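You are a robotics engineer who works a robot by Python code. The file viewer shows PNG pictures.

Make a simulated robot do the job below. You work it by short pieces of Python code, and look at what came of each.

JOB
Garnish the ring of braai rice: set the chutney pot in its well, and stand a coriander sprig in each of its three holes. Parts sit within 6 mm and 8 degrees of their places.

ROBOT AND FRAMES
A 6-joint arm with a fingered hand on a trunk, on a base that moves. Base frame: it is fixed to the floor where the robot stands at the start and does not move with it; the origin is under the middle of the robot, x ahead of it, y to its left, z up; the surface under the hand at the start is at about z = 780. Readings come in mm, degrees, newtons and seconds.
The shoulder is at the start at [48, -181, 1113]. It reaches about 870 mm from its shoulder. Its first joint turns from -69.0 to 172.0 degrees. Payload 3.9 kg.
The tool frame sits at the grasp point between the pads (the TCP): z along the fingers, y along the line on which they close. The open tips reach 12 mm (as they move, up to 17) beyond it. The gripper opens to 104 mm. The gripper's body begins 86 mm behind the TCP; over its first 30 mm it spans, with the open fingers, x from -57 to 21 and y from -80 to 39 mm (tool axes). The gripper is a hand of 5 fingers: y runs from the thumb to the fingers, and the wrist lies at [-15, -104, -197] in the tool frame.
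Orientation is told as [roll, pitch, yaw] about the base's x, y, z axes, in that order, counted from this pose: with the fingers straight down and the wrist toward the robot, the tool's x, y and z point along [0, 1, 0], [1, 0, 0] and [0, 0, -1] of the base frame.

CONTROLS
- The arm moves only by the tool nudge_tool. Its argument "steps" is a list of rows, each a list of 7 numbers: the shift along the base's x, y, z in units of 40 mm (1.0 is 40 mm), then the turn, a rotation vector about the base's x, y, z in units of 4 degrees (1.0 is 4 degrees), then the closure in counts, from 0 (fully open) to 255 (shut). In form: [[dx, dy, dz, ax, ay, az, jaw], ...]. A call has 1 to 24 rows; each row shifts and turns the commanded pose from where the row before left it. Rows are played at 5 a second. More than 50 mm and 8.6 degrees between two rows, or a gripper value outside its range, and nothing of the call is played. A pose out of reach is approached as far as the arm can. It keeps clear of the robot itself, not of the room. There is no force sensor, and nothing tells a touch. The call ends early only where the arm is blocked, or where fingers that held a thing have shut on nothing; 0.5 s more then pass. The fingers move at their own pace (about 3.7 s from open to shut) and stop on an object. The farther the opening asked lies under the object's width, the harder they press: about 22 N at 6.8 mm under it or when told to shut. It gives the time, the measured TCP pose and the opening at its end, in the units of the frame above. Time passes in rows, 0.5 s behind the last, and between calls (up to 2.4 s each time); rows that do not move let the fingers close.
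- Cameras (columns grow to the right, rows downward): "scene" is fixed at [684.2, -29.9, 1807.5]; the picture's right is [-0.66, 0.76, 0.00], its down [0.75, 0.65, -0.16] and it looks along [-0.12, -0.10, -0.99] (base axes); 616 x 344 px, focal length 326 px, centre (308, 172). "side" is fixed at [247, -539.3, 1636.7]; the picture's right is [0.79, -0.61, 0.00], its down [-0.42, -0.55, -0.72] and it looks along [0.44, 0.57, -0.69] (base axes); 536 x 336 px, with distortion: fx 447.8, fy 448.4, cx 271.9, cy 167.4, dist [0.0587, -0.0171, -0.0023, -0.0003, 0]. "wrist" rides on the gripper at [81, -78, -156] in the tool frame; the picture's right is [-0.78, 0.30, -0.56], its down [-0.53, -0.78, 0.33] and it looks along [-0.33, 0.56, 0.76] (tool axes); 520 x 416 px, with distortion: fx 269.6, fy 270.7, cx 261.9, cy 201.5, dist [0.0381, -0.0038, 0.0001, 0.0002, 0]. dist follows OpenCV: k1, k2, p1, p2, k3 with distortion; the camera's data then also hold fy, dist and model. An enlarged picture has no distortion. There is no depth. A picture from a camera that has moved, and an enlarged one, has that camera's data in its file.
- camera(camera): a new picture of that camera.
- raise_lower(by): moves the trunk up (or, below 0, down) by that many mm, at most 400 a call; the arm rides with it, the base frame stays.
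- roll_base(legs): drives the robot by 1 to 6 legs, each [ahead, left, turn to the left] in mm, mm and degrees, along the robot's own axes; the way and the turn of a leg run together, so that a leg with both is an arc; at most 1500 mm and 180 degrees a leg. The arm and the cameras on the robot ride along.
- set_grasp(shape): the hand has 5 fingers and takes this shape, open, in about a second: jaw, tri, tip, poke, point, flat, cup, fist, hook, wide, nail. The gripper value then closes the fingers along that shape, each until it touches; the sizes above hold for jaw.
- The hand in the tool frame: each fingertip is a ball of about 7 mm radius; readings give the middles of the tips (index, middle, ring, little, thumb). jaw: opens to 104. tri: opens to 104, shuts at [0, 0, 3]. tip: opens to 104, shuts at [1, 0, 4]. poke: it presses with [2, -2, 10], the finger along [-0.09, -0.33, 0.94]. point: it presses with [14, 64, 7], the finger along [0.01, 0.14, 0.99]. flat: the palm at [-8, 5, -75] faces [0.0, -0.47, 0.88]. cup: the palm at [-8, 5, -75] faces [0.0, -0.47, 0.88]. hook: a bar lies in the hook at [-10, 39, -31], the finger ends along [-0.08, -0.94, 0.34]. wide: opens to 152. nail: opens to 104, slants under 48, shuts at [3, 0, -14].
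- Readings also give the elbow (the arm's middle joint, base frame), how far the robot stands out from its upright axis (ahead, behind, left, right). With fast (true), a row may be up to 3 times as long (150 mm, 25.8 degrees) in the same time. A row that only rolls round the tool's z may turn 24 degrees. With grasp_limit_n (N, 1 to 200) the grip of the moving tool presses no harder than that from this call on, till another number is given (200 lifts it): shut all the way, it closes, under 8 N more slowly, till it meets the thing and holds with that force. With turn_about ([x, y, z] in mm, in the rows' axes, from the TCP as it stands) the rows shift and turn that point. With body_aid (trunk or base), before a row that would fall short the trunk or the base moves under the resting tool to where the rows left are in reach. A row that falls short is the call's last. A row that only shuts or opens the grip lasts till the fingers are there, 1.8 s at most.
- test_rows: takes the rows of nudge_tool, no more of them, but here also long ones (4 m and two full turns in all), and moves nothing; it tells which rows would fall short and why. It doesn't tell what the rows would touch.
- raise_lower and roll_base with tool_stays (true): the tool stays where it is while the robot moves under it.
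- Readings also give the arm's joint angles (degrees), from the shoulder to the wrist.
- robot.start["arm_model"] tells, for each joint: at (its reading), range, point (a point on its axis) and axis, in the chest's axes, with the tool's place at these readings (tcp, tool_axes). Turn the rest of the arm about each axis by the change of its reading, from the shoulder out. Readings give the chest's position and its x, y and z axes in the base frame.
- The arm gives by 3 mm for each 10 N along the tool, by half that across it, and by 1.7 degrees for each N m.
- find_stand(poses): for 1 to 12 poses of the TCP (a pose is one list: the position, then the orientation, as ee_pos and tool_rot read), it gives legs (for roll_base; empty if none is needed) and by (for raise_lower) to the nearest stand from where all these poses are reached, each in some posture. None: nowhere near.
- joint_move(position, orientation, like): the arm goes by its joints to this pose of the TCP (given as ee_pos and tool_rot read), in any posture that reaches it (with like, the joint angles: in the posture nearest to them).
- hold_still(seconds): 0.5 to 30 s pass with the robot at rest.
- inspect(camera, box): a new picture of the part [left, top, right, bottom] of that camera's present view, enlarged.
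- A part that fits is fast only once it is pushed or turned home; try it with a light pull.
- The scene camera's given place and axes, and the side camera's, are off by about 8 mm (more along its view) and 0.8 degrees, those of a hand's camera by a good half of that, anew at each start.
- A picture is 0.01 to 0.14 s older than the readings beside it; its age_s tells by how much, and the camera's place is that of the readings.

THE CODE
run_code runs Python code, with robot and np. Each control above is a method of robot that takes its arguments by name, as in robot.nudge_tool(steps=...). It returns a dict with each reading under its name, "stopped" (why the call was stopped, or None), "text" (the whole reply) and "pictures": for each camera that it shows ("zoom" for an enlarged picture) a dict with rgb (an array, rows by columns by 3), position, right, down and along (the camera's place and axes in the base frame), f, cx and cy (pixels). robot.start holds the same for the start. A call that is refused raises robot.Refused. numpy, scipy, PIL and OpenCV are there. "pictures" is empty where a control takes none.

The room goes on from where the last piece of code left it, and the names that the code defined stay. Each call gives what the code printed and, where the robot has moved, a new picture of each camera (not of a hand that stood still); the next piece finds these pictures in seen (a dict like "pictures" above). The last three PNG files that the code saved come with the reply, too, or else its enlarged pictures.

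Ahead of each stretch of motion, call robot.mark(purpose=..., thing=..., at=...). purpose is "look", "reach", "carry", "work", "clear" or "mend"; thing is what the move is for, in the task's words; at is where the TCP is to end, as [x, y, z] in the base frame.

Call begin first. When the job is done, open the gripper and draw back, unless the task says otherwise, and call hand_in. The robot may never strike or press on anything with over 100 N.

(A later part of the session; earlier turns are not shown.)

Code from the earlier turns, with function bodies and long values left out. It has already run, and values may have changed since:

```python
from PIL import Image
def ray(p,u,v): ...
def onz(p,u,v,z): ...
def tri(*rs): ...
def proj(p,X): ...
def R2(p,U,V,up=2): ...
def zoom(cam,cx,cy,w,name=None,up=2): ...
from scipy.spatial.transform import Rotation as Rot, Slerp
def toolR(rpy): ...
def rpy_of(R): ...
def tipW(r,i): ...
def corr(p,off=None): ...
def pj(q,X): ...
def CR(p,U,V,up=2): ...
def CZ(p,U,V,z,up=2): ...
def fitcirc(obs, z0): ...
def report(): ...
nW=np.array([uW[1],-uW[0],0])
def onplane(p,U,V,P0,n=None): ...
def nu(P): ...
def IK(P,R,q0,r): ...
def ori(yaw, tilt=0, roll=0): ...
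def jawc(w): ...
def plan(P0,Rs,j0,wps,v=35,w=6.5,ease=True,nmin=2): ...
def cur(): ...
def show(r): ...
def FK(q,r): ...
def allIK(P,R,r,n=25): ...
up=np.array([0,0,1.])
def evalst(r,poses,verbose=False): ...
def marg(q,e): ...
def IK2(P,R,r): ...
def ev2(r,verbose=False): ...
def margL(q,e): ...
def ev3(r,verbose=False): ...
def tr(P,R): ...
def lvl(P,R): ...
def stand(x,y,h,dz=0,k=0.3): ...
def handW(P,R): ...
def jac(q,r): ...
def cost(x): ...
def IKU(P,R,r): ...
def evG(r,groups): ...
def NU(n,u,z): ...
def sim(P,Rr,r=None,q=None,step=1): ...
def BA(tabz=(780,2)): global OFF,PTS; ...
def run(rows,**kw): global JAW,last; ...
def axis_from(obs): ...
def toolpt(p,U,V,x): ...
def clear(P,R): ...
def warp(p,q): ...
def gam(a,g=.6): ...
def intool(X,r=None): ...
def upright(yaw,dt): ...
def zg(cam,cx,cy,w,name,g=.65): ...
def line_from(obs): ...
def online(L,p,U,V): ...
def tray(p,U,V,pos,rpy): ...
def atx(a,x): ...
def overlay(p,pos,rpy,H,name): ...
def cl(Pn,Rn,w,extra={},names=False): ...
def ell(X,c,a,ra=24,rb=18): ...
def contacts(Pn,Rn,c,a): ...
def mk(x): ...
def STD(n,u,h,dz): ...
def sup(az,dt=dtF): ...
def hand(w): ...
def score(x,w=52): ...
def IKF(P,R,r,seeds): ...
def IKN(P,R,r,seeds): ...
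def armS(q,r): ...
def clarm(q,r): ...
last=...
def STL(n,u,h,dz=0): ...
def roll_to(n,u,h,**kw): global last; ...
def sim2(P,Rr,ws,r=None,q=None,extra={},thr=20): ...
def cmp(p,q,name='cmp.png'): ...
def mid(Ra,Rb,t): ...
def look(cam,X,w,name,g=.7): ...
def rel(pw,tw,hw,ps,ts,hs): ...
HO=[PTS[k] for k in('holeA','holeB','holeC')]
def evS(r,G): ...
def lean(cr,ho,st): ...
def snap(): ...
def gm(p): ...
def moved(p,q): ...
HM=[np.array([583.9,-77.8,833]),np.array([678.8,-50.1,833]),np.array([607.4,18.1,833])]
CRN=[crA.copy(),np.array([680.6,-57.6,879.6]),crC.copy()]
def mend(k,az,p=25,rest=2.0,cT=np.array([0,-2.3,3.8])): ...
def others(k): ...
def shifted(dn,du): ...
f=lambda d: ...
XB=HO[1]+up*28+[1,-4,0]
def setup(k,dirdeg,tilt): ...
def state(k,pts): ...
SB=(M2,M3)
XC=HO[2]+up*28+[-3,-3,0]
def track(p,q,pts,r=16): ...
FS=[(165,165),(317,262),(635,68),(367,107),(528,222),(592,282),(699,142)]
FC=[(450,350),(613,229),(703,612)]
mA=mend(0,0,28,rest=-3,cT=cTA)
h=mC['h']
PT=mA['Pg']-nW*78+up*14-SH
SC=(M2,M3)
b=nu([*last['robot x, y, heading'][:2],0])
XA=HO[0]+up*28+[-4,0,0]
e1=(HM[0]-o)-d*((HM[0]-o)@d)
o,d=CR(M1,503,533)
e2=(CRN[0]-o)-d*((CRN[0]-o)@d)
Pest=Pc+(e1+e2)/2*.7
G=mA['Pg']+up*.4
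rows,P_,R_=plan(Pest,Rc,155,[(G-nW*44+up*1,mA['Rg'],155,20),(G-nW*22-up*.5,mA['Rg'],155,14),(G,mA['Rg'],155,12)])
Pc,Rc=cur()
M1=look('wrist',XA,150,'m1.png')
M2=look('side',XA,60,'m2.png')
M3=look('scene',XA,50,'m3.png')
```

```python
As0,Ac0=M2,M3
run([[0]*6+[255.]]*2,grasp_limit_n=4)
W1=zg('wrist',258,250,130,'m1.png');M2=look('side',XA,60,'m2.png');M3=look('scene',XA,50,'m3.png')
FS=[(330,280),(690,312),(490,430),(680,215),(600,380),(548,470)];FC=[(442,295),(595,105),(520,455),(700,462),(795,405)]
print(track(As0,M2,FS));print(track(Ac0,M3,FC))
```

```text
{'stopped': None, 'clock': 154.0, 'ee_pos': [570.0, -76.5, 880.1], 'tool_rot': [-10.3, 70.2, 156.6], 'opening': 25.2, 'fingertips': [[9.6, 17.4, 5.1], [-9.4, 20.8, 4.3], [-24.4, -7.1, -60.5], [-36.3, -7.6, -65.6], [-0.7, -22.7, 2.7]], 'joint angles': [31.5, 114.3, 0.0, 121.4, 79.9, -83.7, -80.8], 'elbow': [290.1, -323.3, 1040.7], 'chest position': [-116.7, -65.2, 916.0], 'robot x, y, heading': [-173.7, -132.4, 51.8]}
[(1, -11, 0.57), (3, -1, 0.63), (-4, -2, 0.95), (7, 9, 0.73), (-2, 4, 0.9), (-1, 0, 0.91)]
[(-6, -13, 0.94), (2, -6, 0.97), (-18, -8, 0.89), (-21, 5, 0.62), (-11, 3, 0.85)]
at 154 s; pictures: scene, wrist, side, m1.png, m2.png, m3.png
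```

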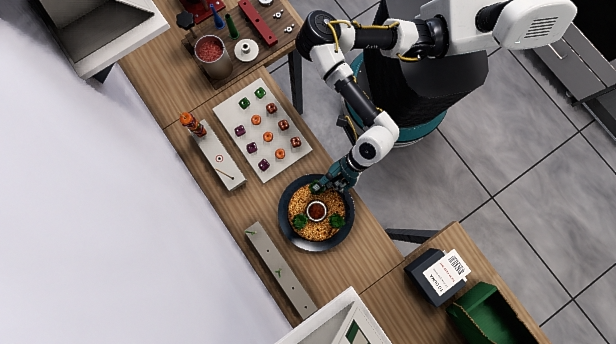

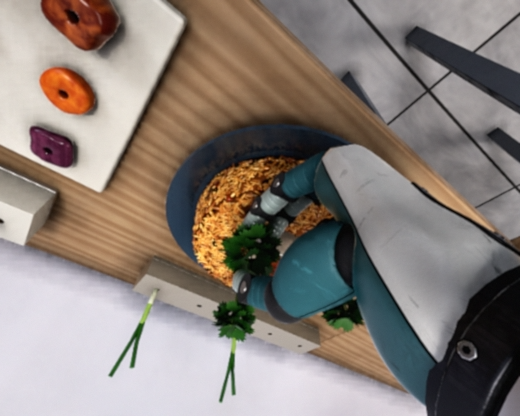

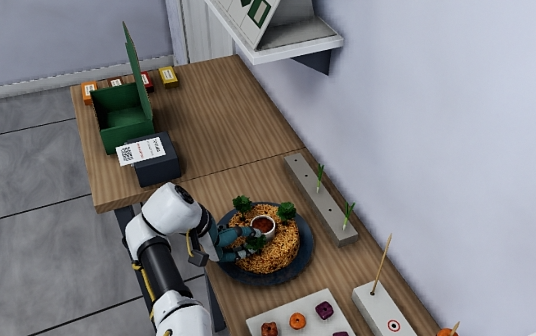

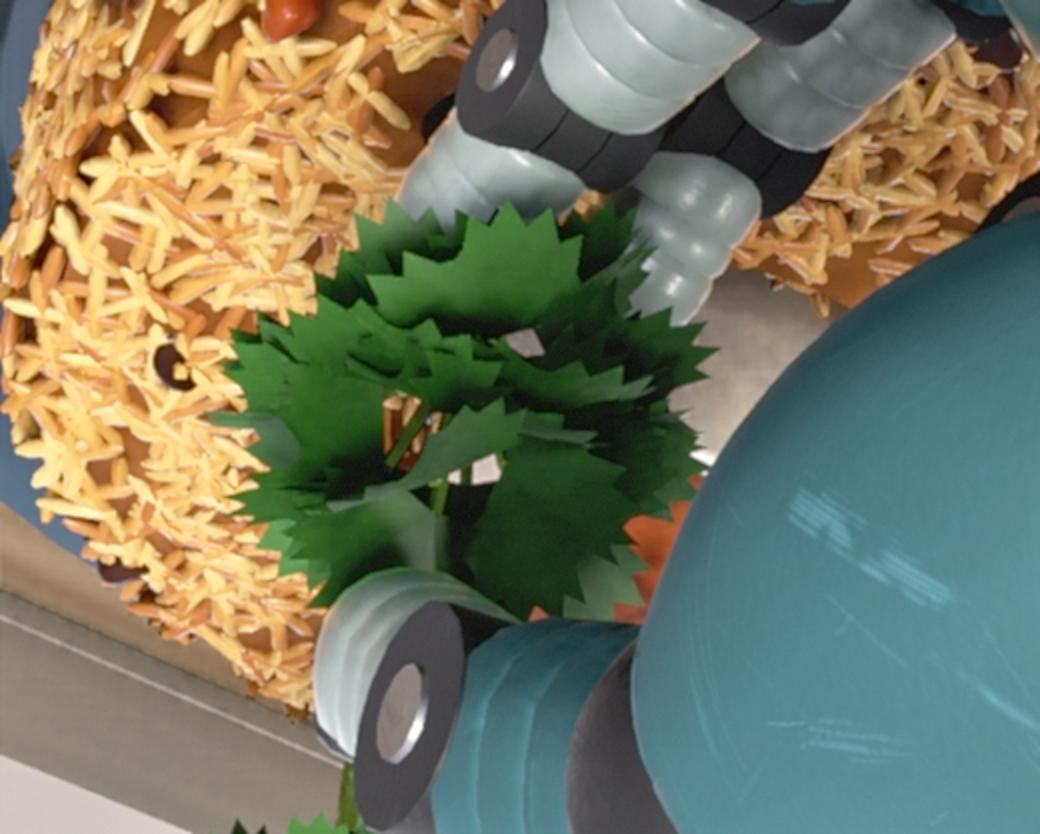

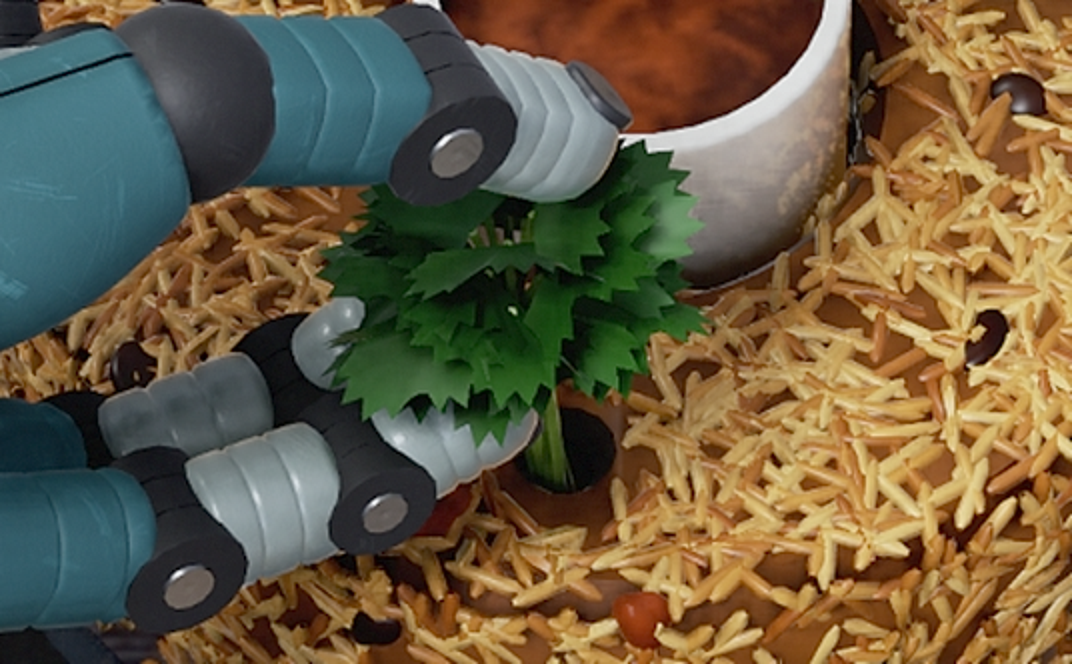

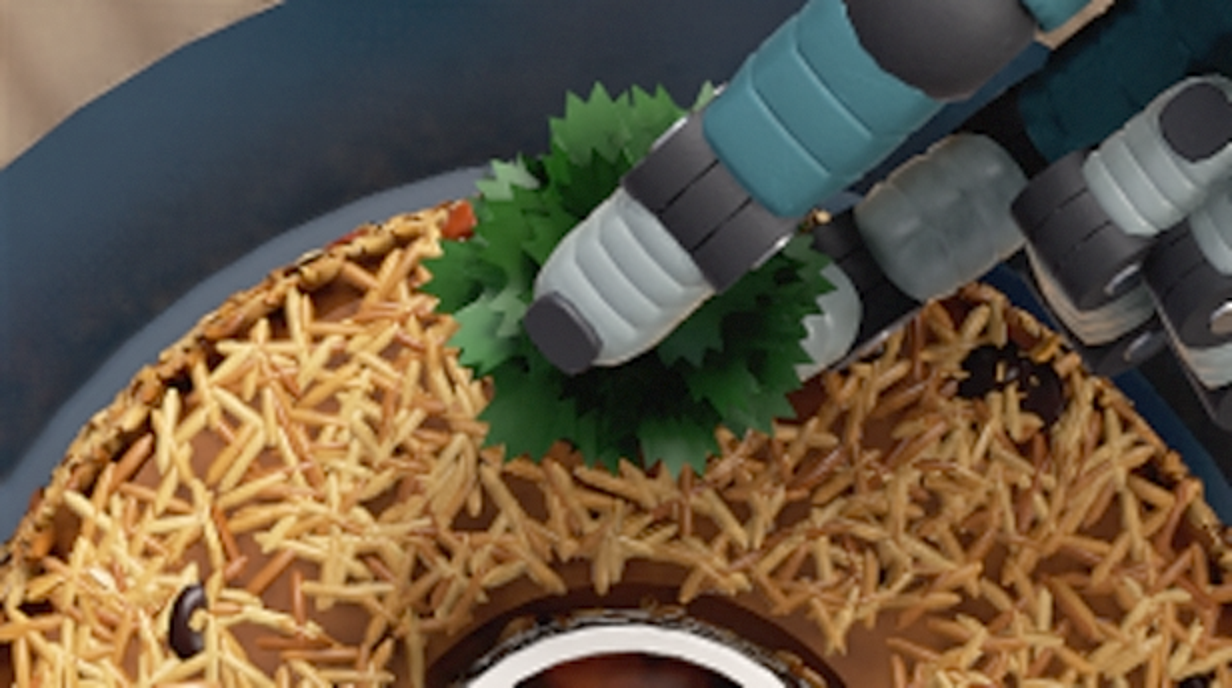

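```python
import inspect as _i
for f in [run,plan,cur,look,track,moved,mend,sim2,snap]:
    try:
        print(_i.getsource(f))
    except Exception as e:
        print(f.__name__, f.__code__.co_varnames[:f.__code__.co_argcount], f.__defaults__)
print(mA)
print(CRN,HM,XA,XB,XC)
print(FS,FC)
Pc,Rc=cur(); print(Pc,Rc)
a=look('side',XA,60,'a_side'); b=look('scene',XA,50,'a_scene')
```

```text
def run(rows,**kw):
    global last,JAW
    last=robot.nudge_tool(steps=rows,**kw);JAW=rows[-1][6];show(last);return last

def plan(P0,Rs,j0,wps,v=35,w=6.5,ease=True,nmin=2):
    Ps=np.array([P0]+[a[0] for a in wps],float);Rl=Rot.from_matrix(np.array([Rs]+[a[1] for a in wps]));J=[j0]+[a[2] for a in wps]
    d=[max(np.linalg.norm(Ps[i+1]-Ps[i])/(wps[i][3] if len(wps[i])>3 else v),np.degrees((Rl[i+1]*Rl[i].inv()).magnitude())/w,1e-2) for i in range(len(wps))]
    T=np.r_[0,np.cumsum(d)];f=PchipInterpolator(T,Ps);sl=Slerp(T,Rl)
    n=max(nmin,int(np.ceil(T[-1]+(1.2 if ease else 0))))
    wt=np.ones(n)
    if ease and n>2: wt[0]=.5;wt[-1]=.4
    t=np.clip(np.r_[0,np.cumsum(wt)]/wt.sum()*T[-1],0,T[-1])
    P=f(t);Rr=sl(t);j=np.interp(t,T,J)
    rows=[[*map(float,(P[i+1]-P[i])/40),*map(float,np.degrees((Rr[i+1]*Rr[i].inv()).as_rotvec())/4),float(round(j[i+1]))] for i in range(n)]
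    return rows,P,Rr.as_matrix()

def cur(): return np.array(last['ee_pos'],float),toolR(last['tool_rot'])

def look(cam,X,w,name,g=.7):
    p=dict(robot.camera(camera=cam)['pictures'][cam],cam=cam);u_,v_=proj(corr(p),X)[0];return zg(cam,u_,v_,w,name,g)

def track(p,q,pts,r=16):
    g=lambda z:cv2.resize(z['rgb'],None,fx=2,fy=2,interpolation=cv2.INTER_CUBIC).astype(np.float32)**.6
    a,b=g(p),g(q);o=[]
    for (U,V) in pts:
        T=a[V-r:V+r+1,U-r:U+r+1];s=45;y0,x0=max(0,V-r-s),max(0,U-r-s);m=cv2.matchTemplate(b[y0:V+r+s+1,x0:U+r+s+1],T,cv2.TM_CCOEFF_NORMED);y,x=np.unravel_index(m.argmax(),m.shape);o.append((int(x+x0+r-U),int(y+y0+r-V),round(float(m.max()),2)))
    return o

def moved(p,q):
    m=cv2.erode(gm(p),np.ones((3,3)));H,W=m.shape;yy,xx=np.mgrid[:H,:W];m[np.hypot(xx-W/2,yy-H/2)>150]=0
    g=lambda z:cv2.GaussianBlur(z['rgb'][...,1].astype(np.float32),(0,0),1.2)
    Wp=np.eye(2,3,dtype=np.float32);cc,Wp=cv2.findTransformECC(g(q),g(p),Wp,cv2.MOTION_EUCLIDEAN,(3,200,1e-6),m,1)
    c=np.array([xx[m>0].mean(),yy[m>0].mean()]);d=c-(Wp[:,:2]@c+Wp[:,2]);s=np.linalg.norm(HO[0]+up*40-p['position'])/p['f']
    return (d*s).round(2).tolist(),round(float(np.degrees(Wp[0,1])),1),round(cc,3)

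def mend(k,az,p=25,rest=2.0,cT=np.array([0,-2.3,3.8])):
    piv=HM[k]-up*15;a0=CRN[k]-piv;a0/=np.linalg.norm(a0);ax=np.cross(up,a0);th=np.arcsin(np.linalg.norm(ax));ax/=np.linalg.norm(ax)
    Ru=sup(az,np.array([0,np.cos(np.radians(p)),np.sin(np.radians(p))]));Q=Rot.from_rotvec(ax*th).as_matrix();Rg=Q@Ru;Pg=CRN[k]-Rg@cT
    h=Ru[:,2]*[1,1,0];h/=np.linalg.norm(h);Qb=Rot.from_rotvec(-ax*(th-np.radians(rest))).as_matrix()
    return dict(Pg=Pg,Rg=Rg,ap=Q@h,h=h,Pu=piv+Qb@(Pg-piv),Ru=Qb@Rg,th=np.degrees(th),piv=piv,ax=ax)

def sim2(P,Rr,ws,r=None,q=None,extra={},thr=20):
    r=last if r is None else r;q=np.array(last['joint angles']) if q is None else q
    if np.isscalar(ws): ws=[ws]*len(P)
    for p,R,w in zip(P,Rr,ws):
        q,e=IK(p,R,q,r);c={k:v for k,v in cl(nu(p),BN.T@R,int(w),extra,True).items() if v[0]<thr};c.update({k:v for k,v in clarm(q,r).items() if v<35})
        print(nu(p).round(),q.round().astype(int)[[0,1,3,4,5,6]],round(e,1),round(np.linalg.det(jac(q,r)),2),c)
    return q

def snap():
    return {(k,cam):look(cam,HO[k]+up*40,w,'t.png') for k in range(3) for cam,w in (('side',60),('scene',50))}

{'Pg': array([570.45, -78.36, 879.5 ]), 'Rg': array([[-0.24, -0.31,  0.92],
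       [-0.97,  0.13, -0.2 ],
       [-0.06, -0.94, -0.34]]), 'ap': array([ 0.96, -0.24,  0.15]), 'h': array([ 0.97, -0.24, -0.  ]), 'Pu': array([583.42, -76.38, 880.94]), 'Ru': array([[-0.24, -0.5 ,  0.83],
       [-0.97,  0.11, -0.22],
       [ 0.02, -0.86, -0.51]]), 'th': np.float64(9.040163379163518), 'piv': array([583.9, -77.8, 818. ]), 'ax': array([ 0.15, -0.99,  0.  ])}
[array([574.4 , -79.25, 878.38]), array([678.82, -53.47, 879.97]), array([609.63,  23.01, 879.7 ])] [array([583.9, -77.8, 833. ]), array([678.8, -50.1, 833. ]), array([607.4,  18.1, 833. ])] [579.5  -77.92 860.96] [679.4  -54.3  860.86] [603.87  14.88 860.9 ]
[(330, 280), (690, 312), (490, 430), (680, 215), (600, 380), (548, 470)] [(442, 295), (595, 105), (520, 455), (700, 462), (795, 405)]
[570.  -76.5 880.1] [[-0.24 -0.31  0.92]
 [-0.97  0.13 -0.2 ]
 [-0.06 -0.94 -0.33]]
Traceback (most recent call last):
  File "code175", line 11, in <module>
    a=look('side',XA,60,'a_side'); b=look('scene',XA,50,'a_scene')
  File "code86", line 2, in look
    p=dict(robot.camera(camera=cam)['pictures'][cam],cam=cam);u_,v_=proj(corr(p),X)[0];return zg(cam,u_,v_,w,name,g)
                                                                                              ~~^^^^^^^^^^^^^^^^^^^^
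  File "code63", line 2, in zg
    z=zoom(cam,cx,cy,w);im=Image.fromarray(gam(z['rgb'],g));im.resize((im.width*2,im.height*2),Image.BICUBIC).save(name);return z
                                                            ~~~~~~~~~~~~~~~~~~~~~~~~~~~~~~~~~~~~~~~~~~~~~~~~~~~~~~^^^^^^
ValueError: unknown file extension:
at 154 s; pictures: 731_zoom.png
```

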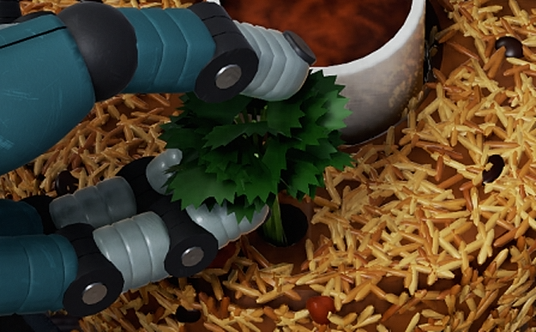

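```python
a=look('side',XA,60,'a_side.png'); b=look('scene',XA,50,'a_scene.png')
print(track(M2,a,FS),track(M3,b,FC))
print(last['text'][:1500])
```

```text
[(0, 0, 1.0), (0, 0, 1.0), (0, 0, 1.0), (0, 0, 0.99), (0, 0, 1.0), (0, 0, 0.99)] [(0, 0, 1.0), (0, 0, 1.0), (0, 0, 1.0), (0, 0, 1.0), (0, 0, 0.99)]
clock: 154.0
ee_pos: [570.0, -76.5, 880.1]
tool_rot: [-10.3, 70.2, 156.6]
opening: 25.2
shape: tri
fingertips: [[9.6, 17.4, 5.1], [-9.4, 20.8, 4.3], [-24.4, -7.1, -60.5], [-36.3, -7.6, -65.6], [-0.7, -22.7, 2.7]]
joint angles: [31.5, 114.3, 0.0, 121.4, 79.9, -83.7, -80.8]
elbow: [290.1, -323.3, 1040.7]
joints allow a turn about the tool's z of: [10.0, -110.0]
trunk travel left (down, up): [-45.0, 413.0]
robot x, y, heading: [-173.7, -132.4, 51.8]
stands out: [535.0, 284.0, 284.0, 573.0]
chest position: [-116.7, -65.2, 916.0]
chest axes: [[0.5572, 0.7116, -0.428], [-0.7862, 0.6179, 0.0039], [0.2672, 0.3343, 0.9038]]
at 154 s; pictures: a_side.png, a_scene.png
```

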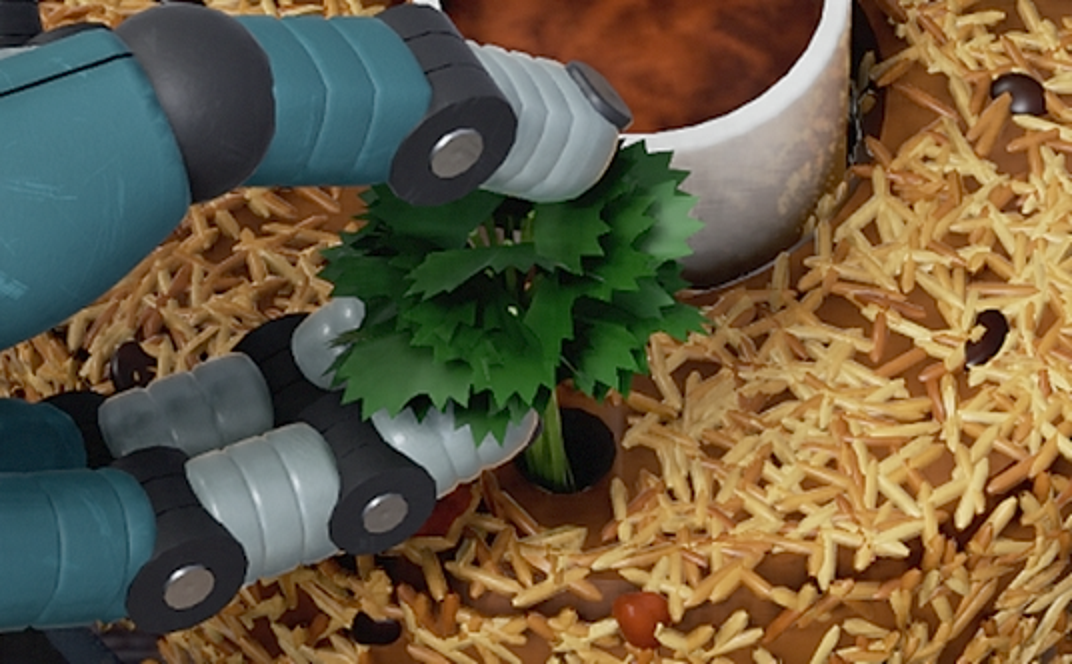

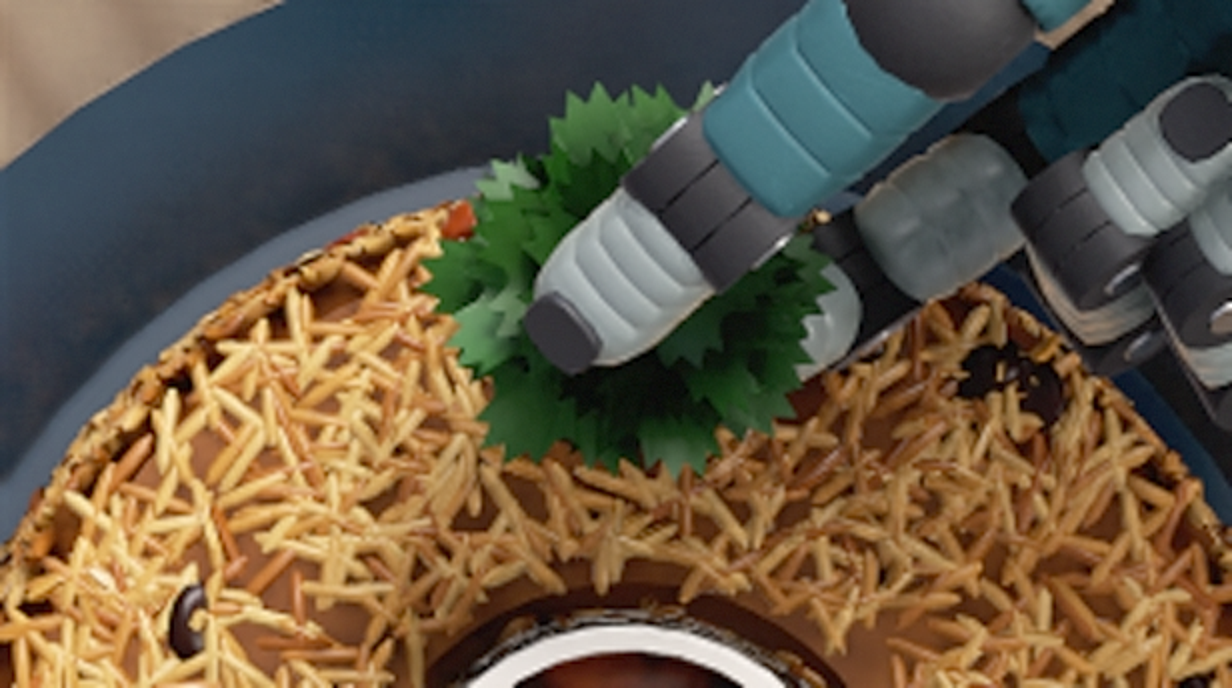

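```python
cr0=np.array([575.1,-80.1,879.0]);Lf=np.array([np.cos(np.radians(8)),np.sin(np.radians(8)),0])
Q=Rot.from_rotvec(np.cross(up,Lf)*np.radians(10.7)).as_matrix()
disp=np.array([13.7,2.4,0.3])
PgA,RgA=mA['Pg'],mA['Rg']
PuA=cr0+disp+Q@(PgA-cr0);RuA=Q@RgA
rows,P_,R_=plan(PgA,RgA,255,[(PuA,RuA,255)],w=3.5)
print(np.round(rows,3));sim2(P_,R_,25)
print(robot.test_rows(steps=rows+[[0,0,-5.5/40,0,0,0,255]])['text'][:600])
```

```text
[[  0.04   0.01   0.    -0.05   0.34   0.   255.  ]
 [  0.09   0.02   0.01  -0.1    0.68   0.   255.  ]
 [  0.09   0.02   0.01  -0.1    0.68  -0.   255.  ]
 [  0.09   0.02   0.01  -0.1    0.68   0.   255.  ]
 [  0.04   0.01   0.    -0.04   0.27   0.   255.  ]]
[573.  61. 880.] [ 33 111 121  78 -86 -82] 0.0 0.32 {'ring': (6.2, 'mid1h')}
[574.  62. 880.] [ 31 114 119  81 -84 -83] 0.0 0.35 {'ring': (6.9, 'mid1h')}
[578.  63. 880.] [ 29 118 116  87 -80 -86] 0.0 0.42 {'ring': (8.4, 'mid2')}
[581.  65. 880.] [ 26 122 113  93 -77 -88] 0.0 0.48 {'ring': (10.0, 'mid2'), 'pot': (18.7, 'mid0')}
[584.  66. 880.] [ 23 126 109  99 -75 -92] 0.0 0.53 {'ring': (11.4, 'mid1'), 'pot': (16.3, 'mid0')}
[585.  67. 881.] [ 22 127 108 101 -74 -94] 0.0 0.56 {'ring': (11.9, 'mid1'), 'pot': (15.3, 'mid0')}
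every row is in reach
fingertips at the last pose, as now bent (base frame): [[578.0, -82.0, 858.0], [579.0, -64.0, 855.0], [542.0, -38.0, 911.0], [540.0, -26.0, 914.0], [597.0, -78.0, 894.0]]
at 154 s; pictures: scene, wrist, side
```

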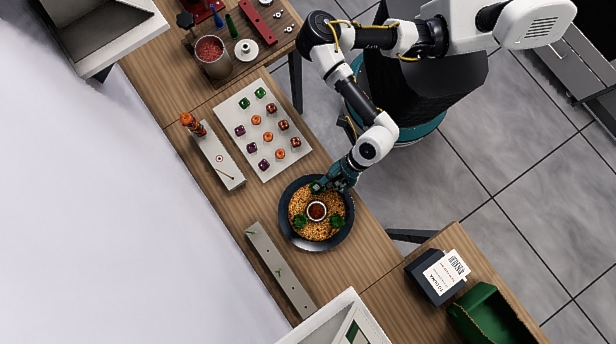

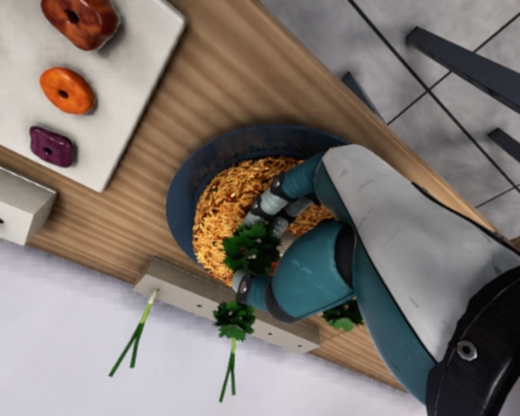

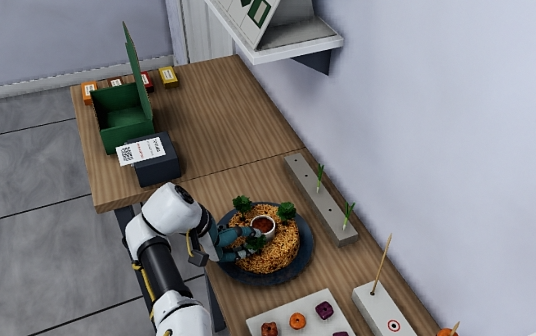

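```python
robot.mark(purpose="mend",thing="leaning coriander sprig in the near hole",at=[float(x) for x in PuA-up*5])
run(rows)
N2=look('side',XA,60,'a_side.png'); N3=look('scene',XA,50,'a_scene.png')
print(track(M2,N2,FS),track(M3,N3,FC))
```

```text
{'stopped': None, 'clock': 155.4, 'ee_pos': [585.2, -74.6, 880.0], 'tool_rot': [0.8, 60.6, 166.8], 'opening': 24.8, 'fingertips': [[9.4, 16.8, 4.5], [-9.4, 20.8, 4.3], [-24.9, -6.2, -62.3], [-36.3, -6.7, -67.8], [-0.7, -22.7, 2.7]], 'joint angles': [22.3, 128.8, 0.0, 108.5, 102.0, -73.5, -92.9], 'elbow': [272.8, -278.4, 1106.3], 'chest position': [-115.8, -65.9, 914.6], 'robot x, y, heading': [-173.7, -132.4, 51.8]}
[(-25, 6, 0.69), (-2, -43, 0.57), (-45, -45, 0.69), (37, 28, 0.6), (45, -16, 0.53), (11, -10, 0.81)] [(45, -45, 0.68), (-34, -45, 0.23), (45, -30, 0.38), (5, 42, 0.5), (20, -43, 0.55)]
at 155 s; pictures: scene, wrist, side, a_side.png, a_scene.png
```

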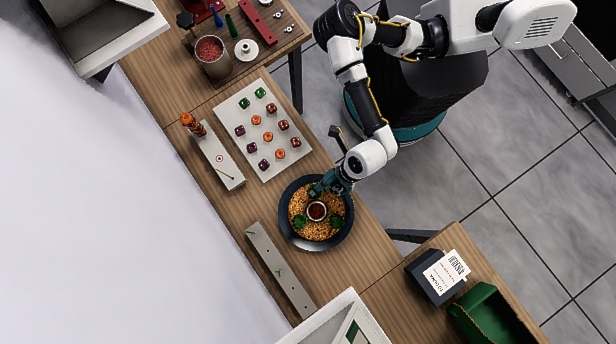

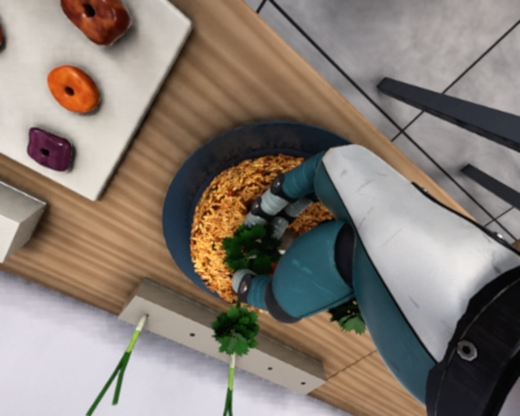

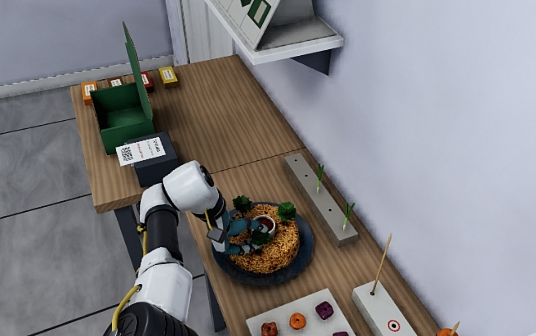

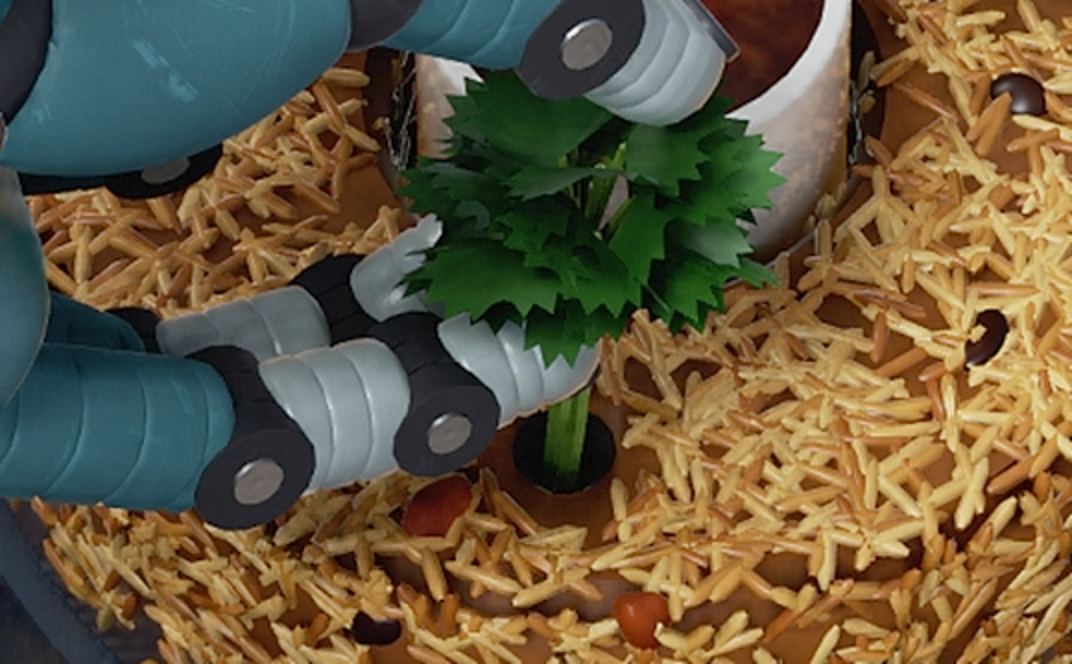

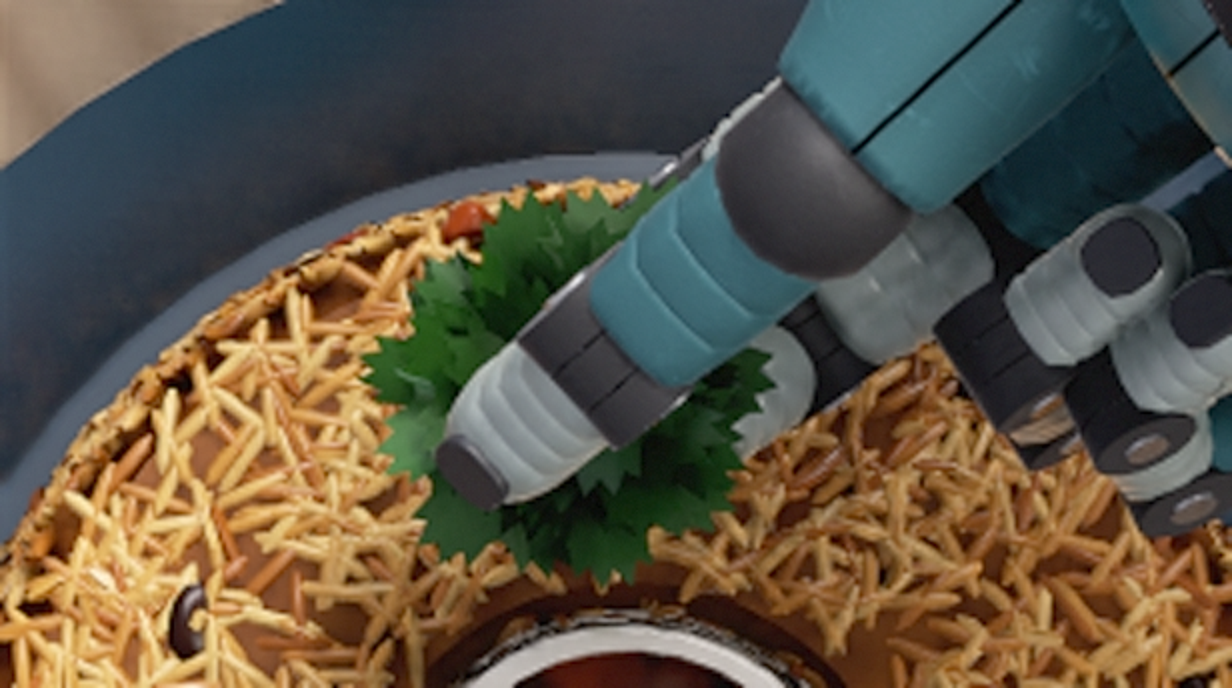

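```python
Pc,Rc=cur();print(np.degrees(Rot.from_matrix(Rc@RgA.T).as_rotvec()),Pc-PgA,PuA-PgA)
z1=look('side',HM[0]+up*6,20,'s1.png',.55)
z2=look('wrist',HM[0]+up*12,70,'s2.png',.55)
for z in (z1,z2):
    for X in (HM[0],HM[0]+up*20,HM[0]+up*48,HM[0]+np.array([2.3,0,0]),HM[0]+np.array([0,2.3,0])):
        print((proj(corr(z),X)[0]*2).round(),end=' ')
    print()
W2=None
print(W1.keys() if isinstance(W1,dict) else type(W1))
```

```text
[-1.41 10.39  0.01] [14.75  3.76  0.5 ] [13.87  2.42  1.1 ]
[536. 381.] [534. 209.] [532. -40.] [563. 365.] [517. 359.] 
[524. 298.] [516. 503.] [504. 851.] [508. 328.] [560. 312.] 
dict_keys(['position', 'right', 'down', 'along', 'f', 'cx', 'cy', 'age_s', 'rgb', 'cam'])
at 155 s; pictures: s1.png, s2.png
```

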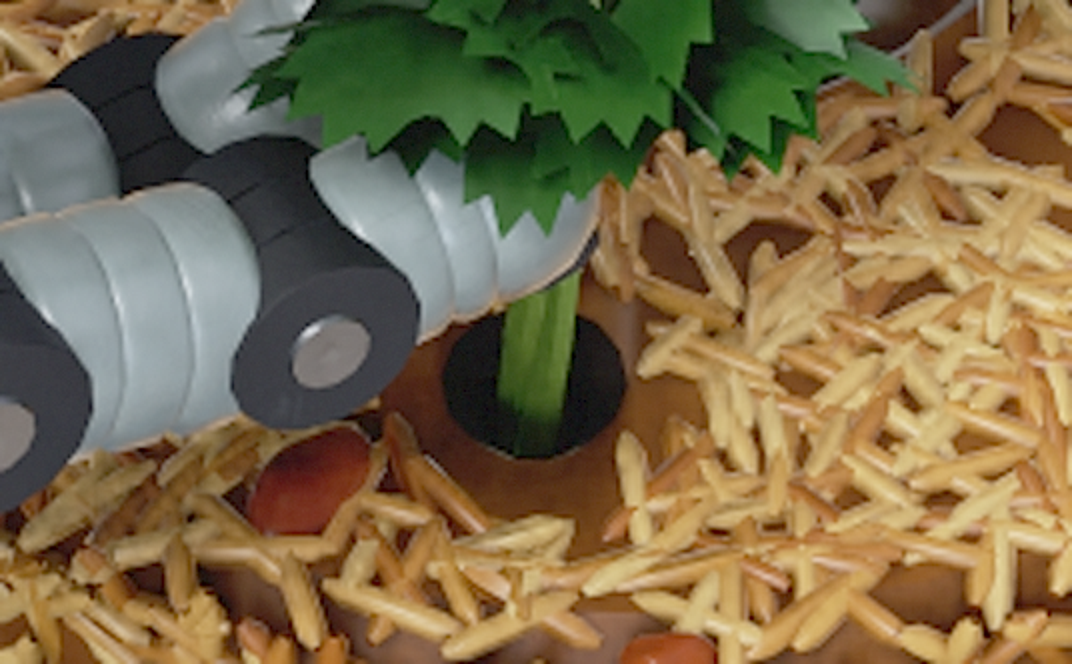

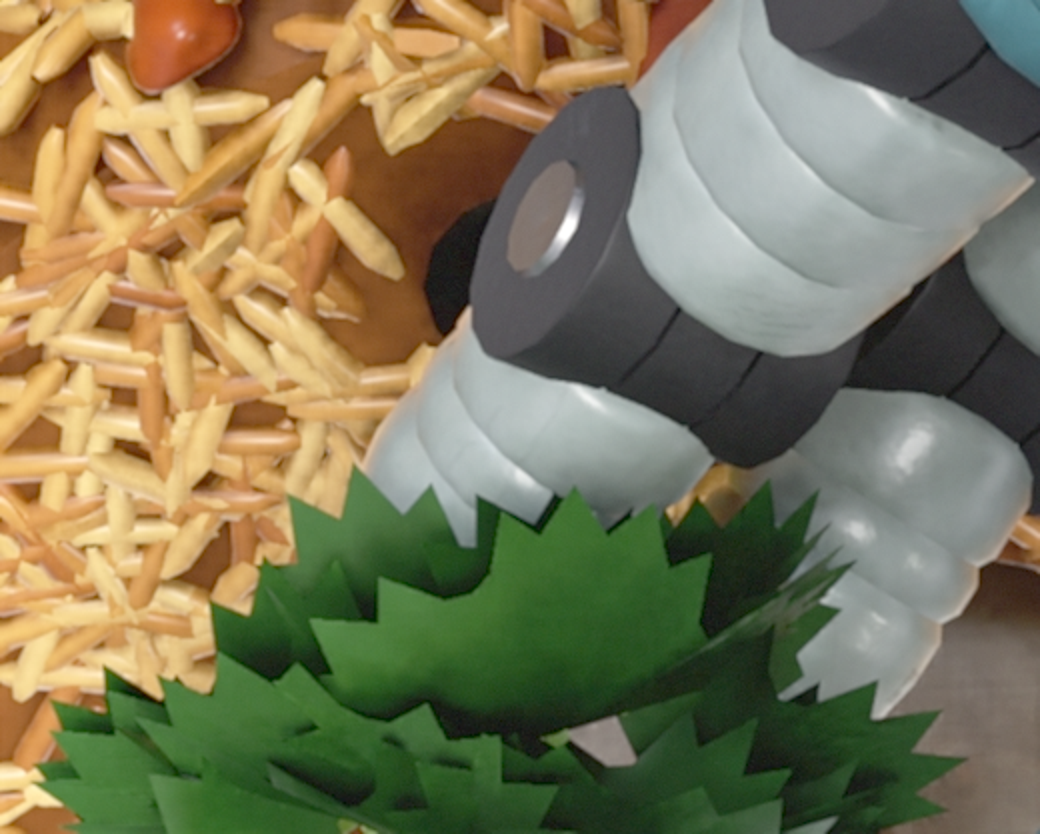

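```python
Rprev=toolR([-10.3,70.2,156.6])
d=Rc@Rprev.T@np.array(W1['along'])
p=dict(robot.camera(camera='wrist')['pictures']['wrist'],cam='wrist')
uv=proj(p,np.array(p['position'])+d*200)[0];print(uv,W1['f'],z2['f'])
W2=zg('wrist',uv[0],uv[1],70*z2['f']/W1['f'],'w2.png',.55)
im=Image.fromarray(gam(W1['rgb'],.55));im.resize((im.width*2,im.height*2),Image.BICUBIC).save('w1.png')
```

```text
[261.65 201.88] 1080.7 2003.4
at 155 s; pictures: w2.png, w1.png
```

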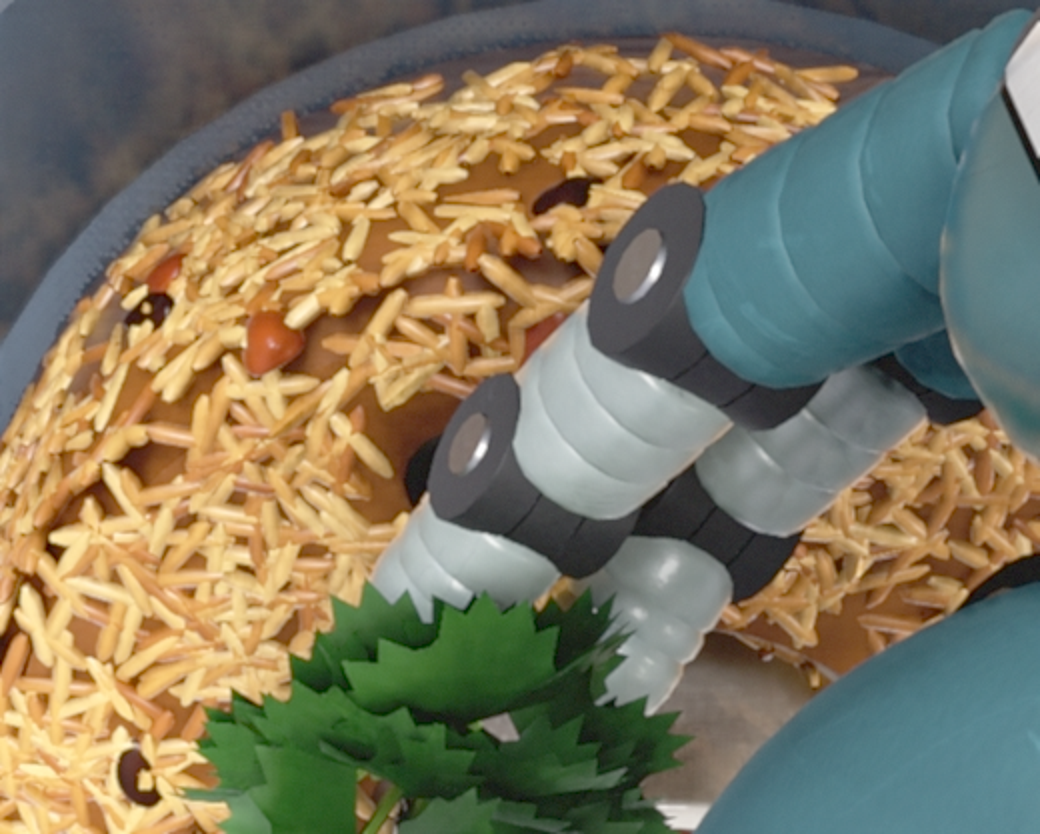

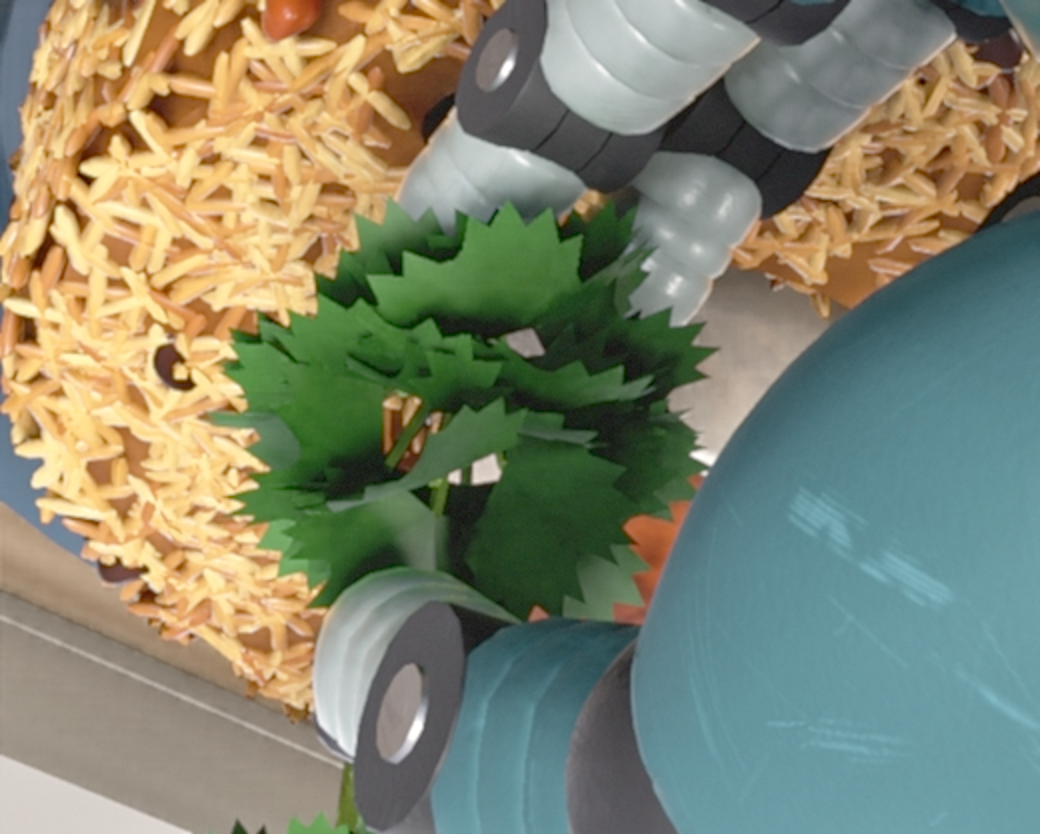

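```python
lat=np.array([.72,-.69,0]);cr1=cr0+disp
Q2=Rot.from_rotvec(np.cross(up,lat)*np.radians(-1.4)).as_matrix()
Pv=cr1+lat*0.7+Q2@(PuA-cr1);Rv=Q2@RuA
r1,P_,R_=plan(PuA,RuA,255,[(Pv,Rv,255)],w=3.5)
rows=r1+[[0,0,-1.5/40,0,0,0,255],[0,0,-1.5/40,0,0,0,255],[0,0,-1.0/40,0,0,0,255]]
print(np.round(rows,3))
run(rows)
FS2=[(405,195),(775,180),(555,358),(765,280),(470,85),(450,435),(587,45),(562,462)]
FC2=[(372,385),(530,203),(605,575),(765,385),(450,268),(470,470)]
O2=look('side',XA,60,'a_side.png'); O3=look('scene',XA,50,'a_scene.png')
print(track(N2,O2,FS2),track(N3,O3,FC2))
z1=look('side',HM[0]+up*6,20,'s1.png',.55)
```

```text
[[  0.01  -0.01  -0.    -0.12  -0.13   0.   255.  ]
 [  0.01  -0.01  -0.    -0.12  -0.13   0.   255.  ]
 [  0.     0.    -0.04   0.     0.     0.   255.  ]
 [  0.     0.    -0.04   0.     0.     0.   255.  ]
 [  0.     0.    -0.03   0.     0.     0.   255.  ]]
{'stopped': None, 'clock': 156.6, 'ee_pos': [583.6, -74.9, 877.6], 'tool_rot': [2.5, 61.5, 168.2], 'opening': 24.5, 'fingertips': [[9.6, 16.4, 4.2], [-8.8, 19.7, 4.4], [-24.9, -6.2, -62.3], [-36.3, -6.7, -67.8], [0.1, -23.5, 4.0]], 'joint angles': [21.9, 128.5, 0.0, 109.4, 100.2, -73.8, -91.7], 'elbow': [274.7, -278.6, 1103.5], 'chest position': [-116.2, -65.9, 914.7], 'robot x, y, heading': [-173.7, -132.4, 51.8]}
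[(7, 9, 0.7), (5, 6, 0.92), (8, 8, 0.99), (-2, 1, 0.8), (6, 8, 0.87), (8, 10, 0.98), (1, 8, 0.98), (6, 0, 0.96)] [(-2, 3, 0.9), (-4, 2, 0.93), (0, 0, 0.99), (-4, -2, 0.96), (-3, 2, 0.92), (0, 0, 0.99)]
at 157 s; pictures: scene, wrist, side, a_side.png, a_scene.png, s1.png
```

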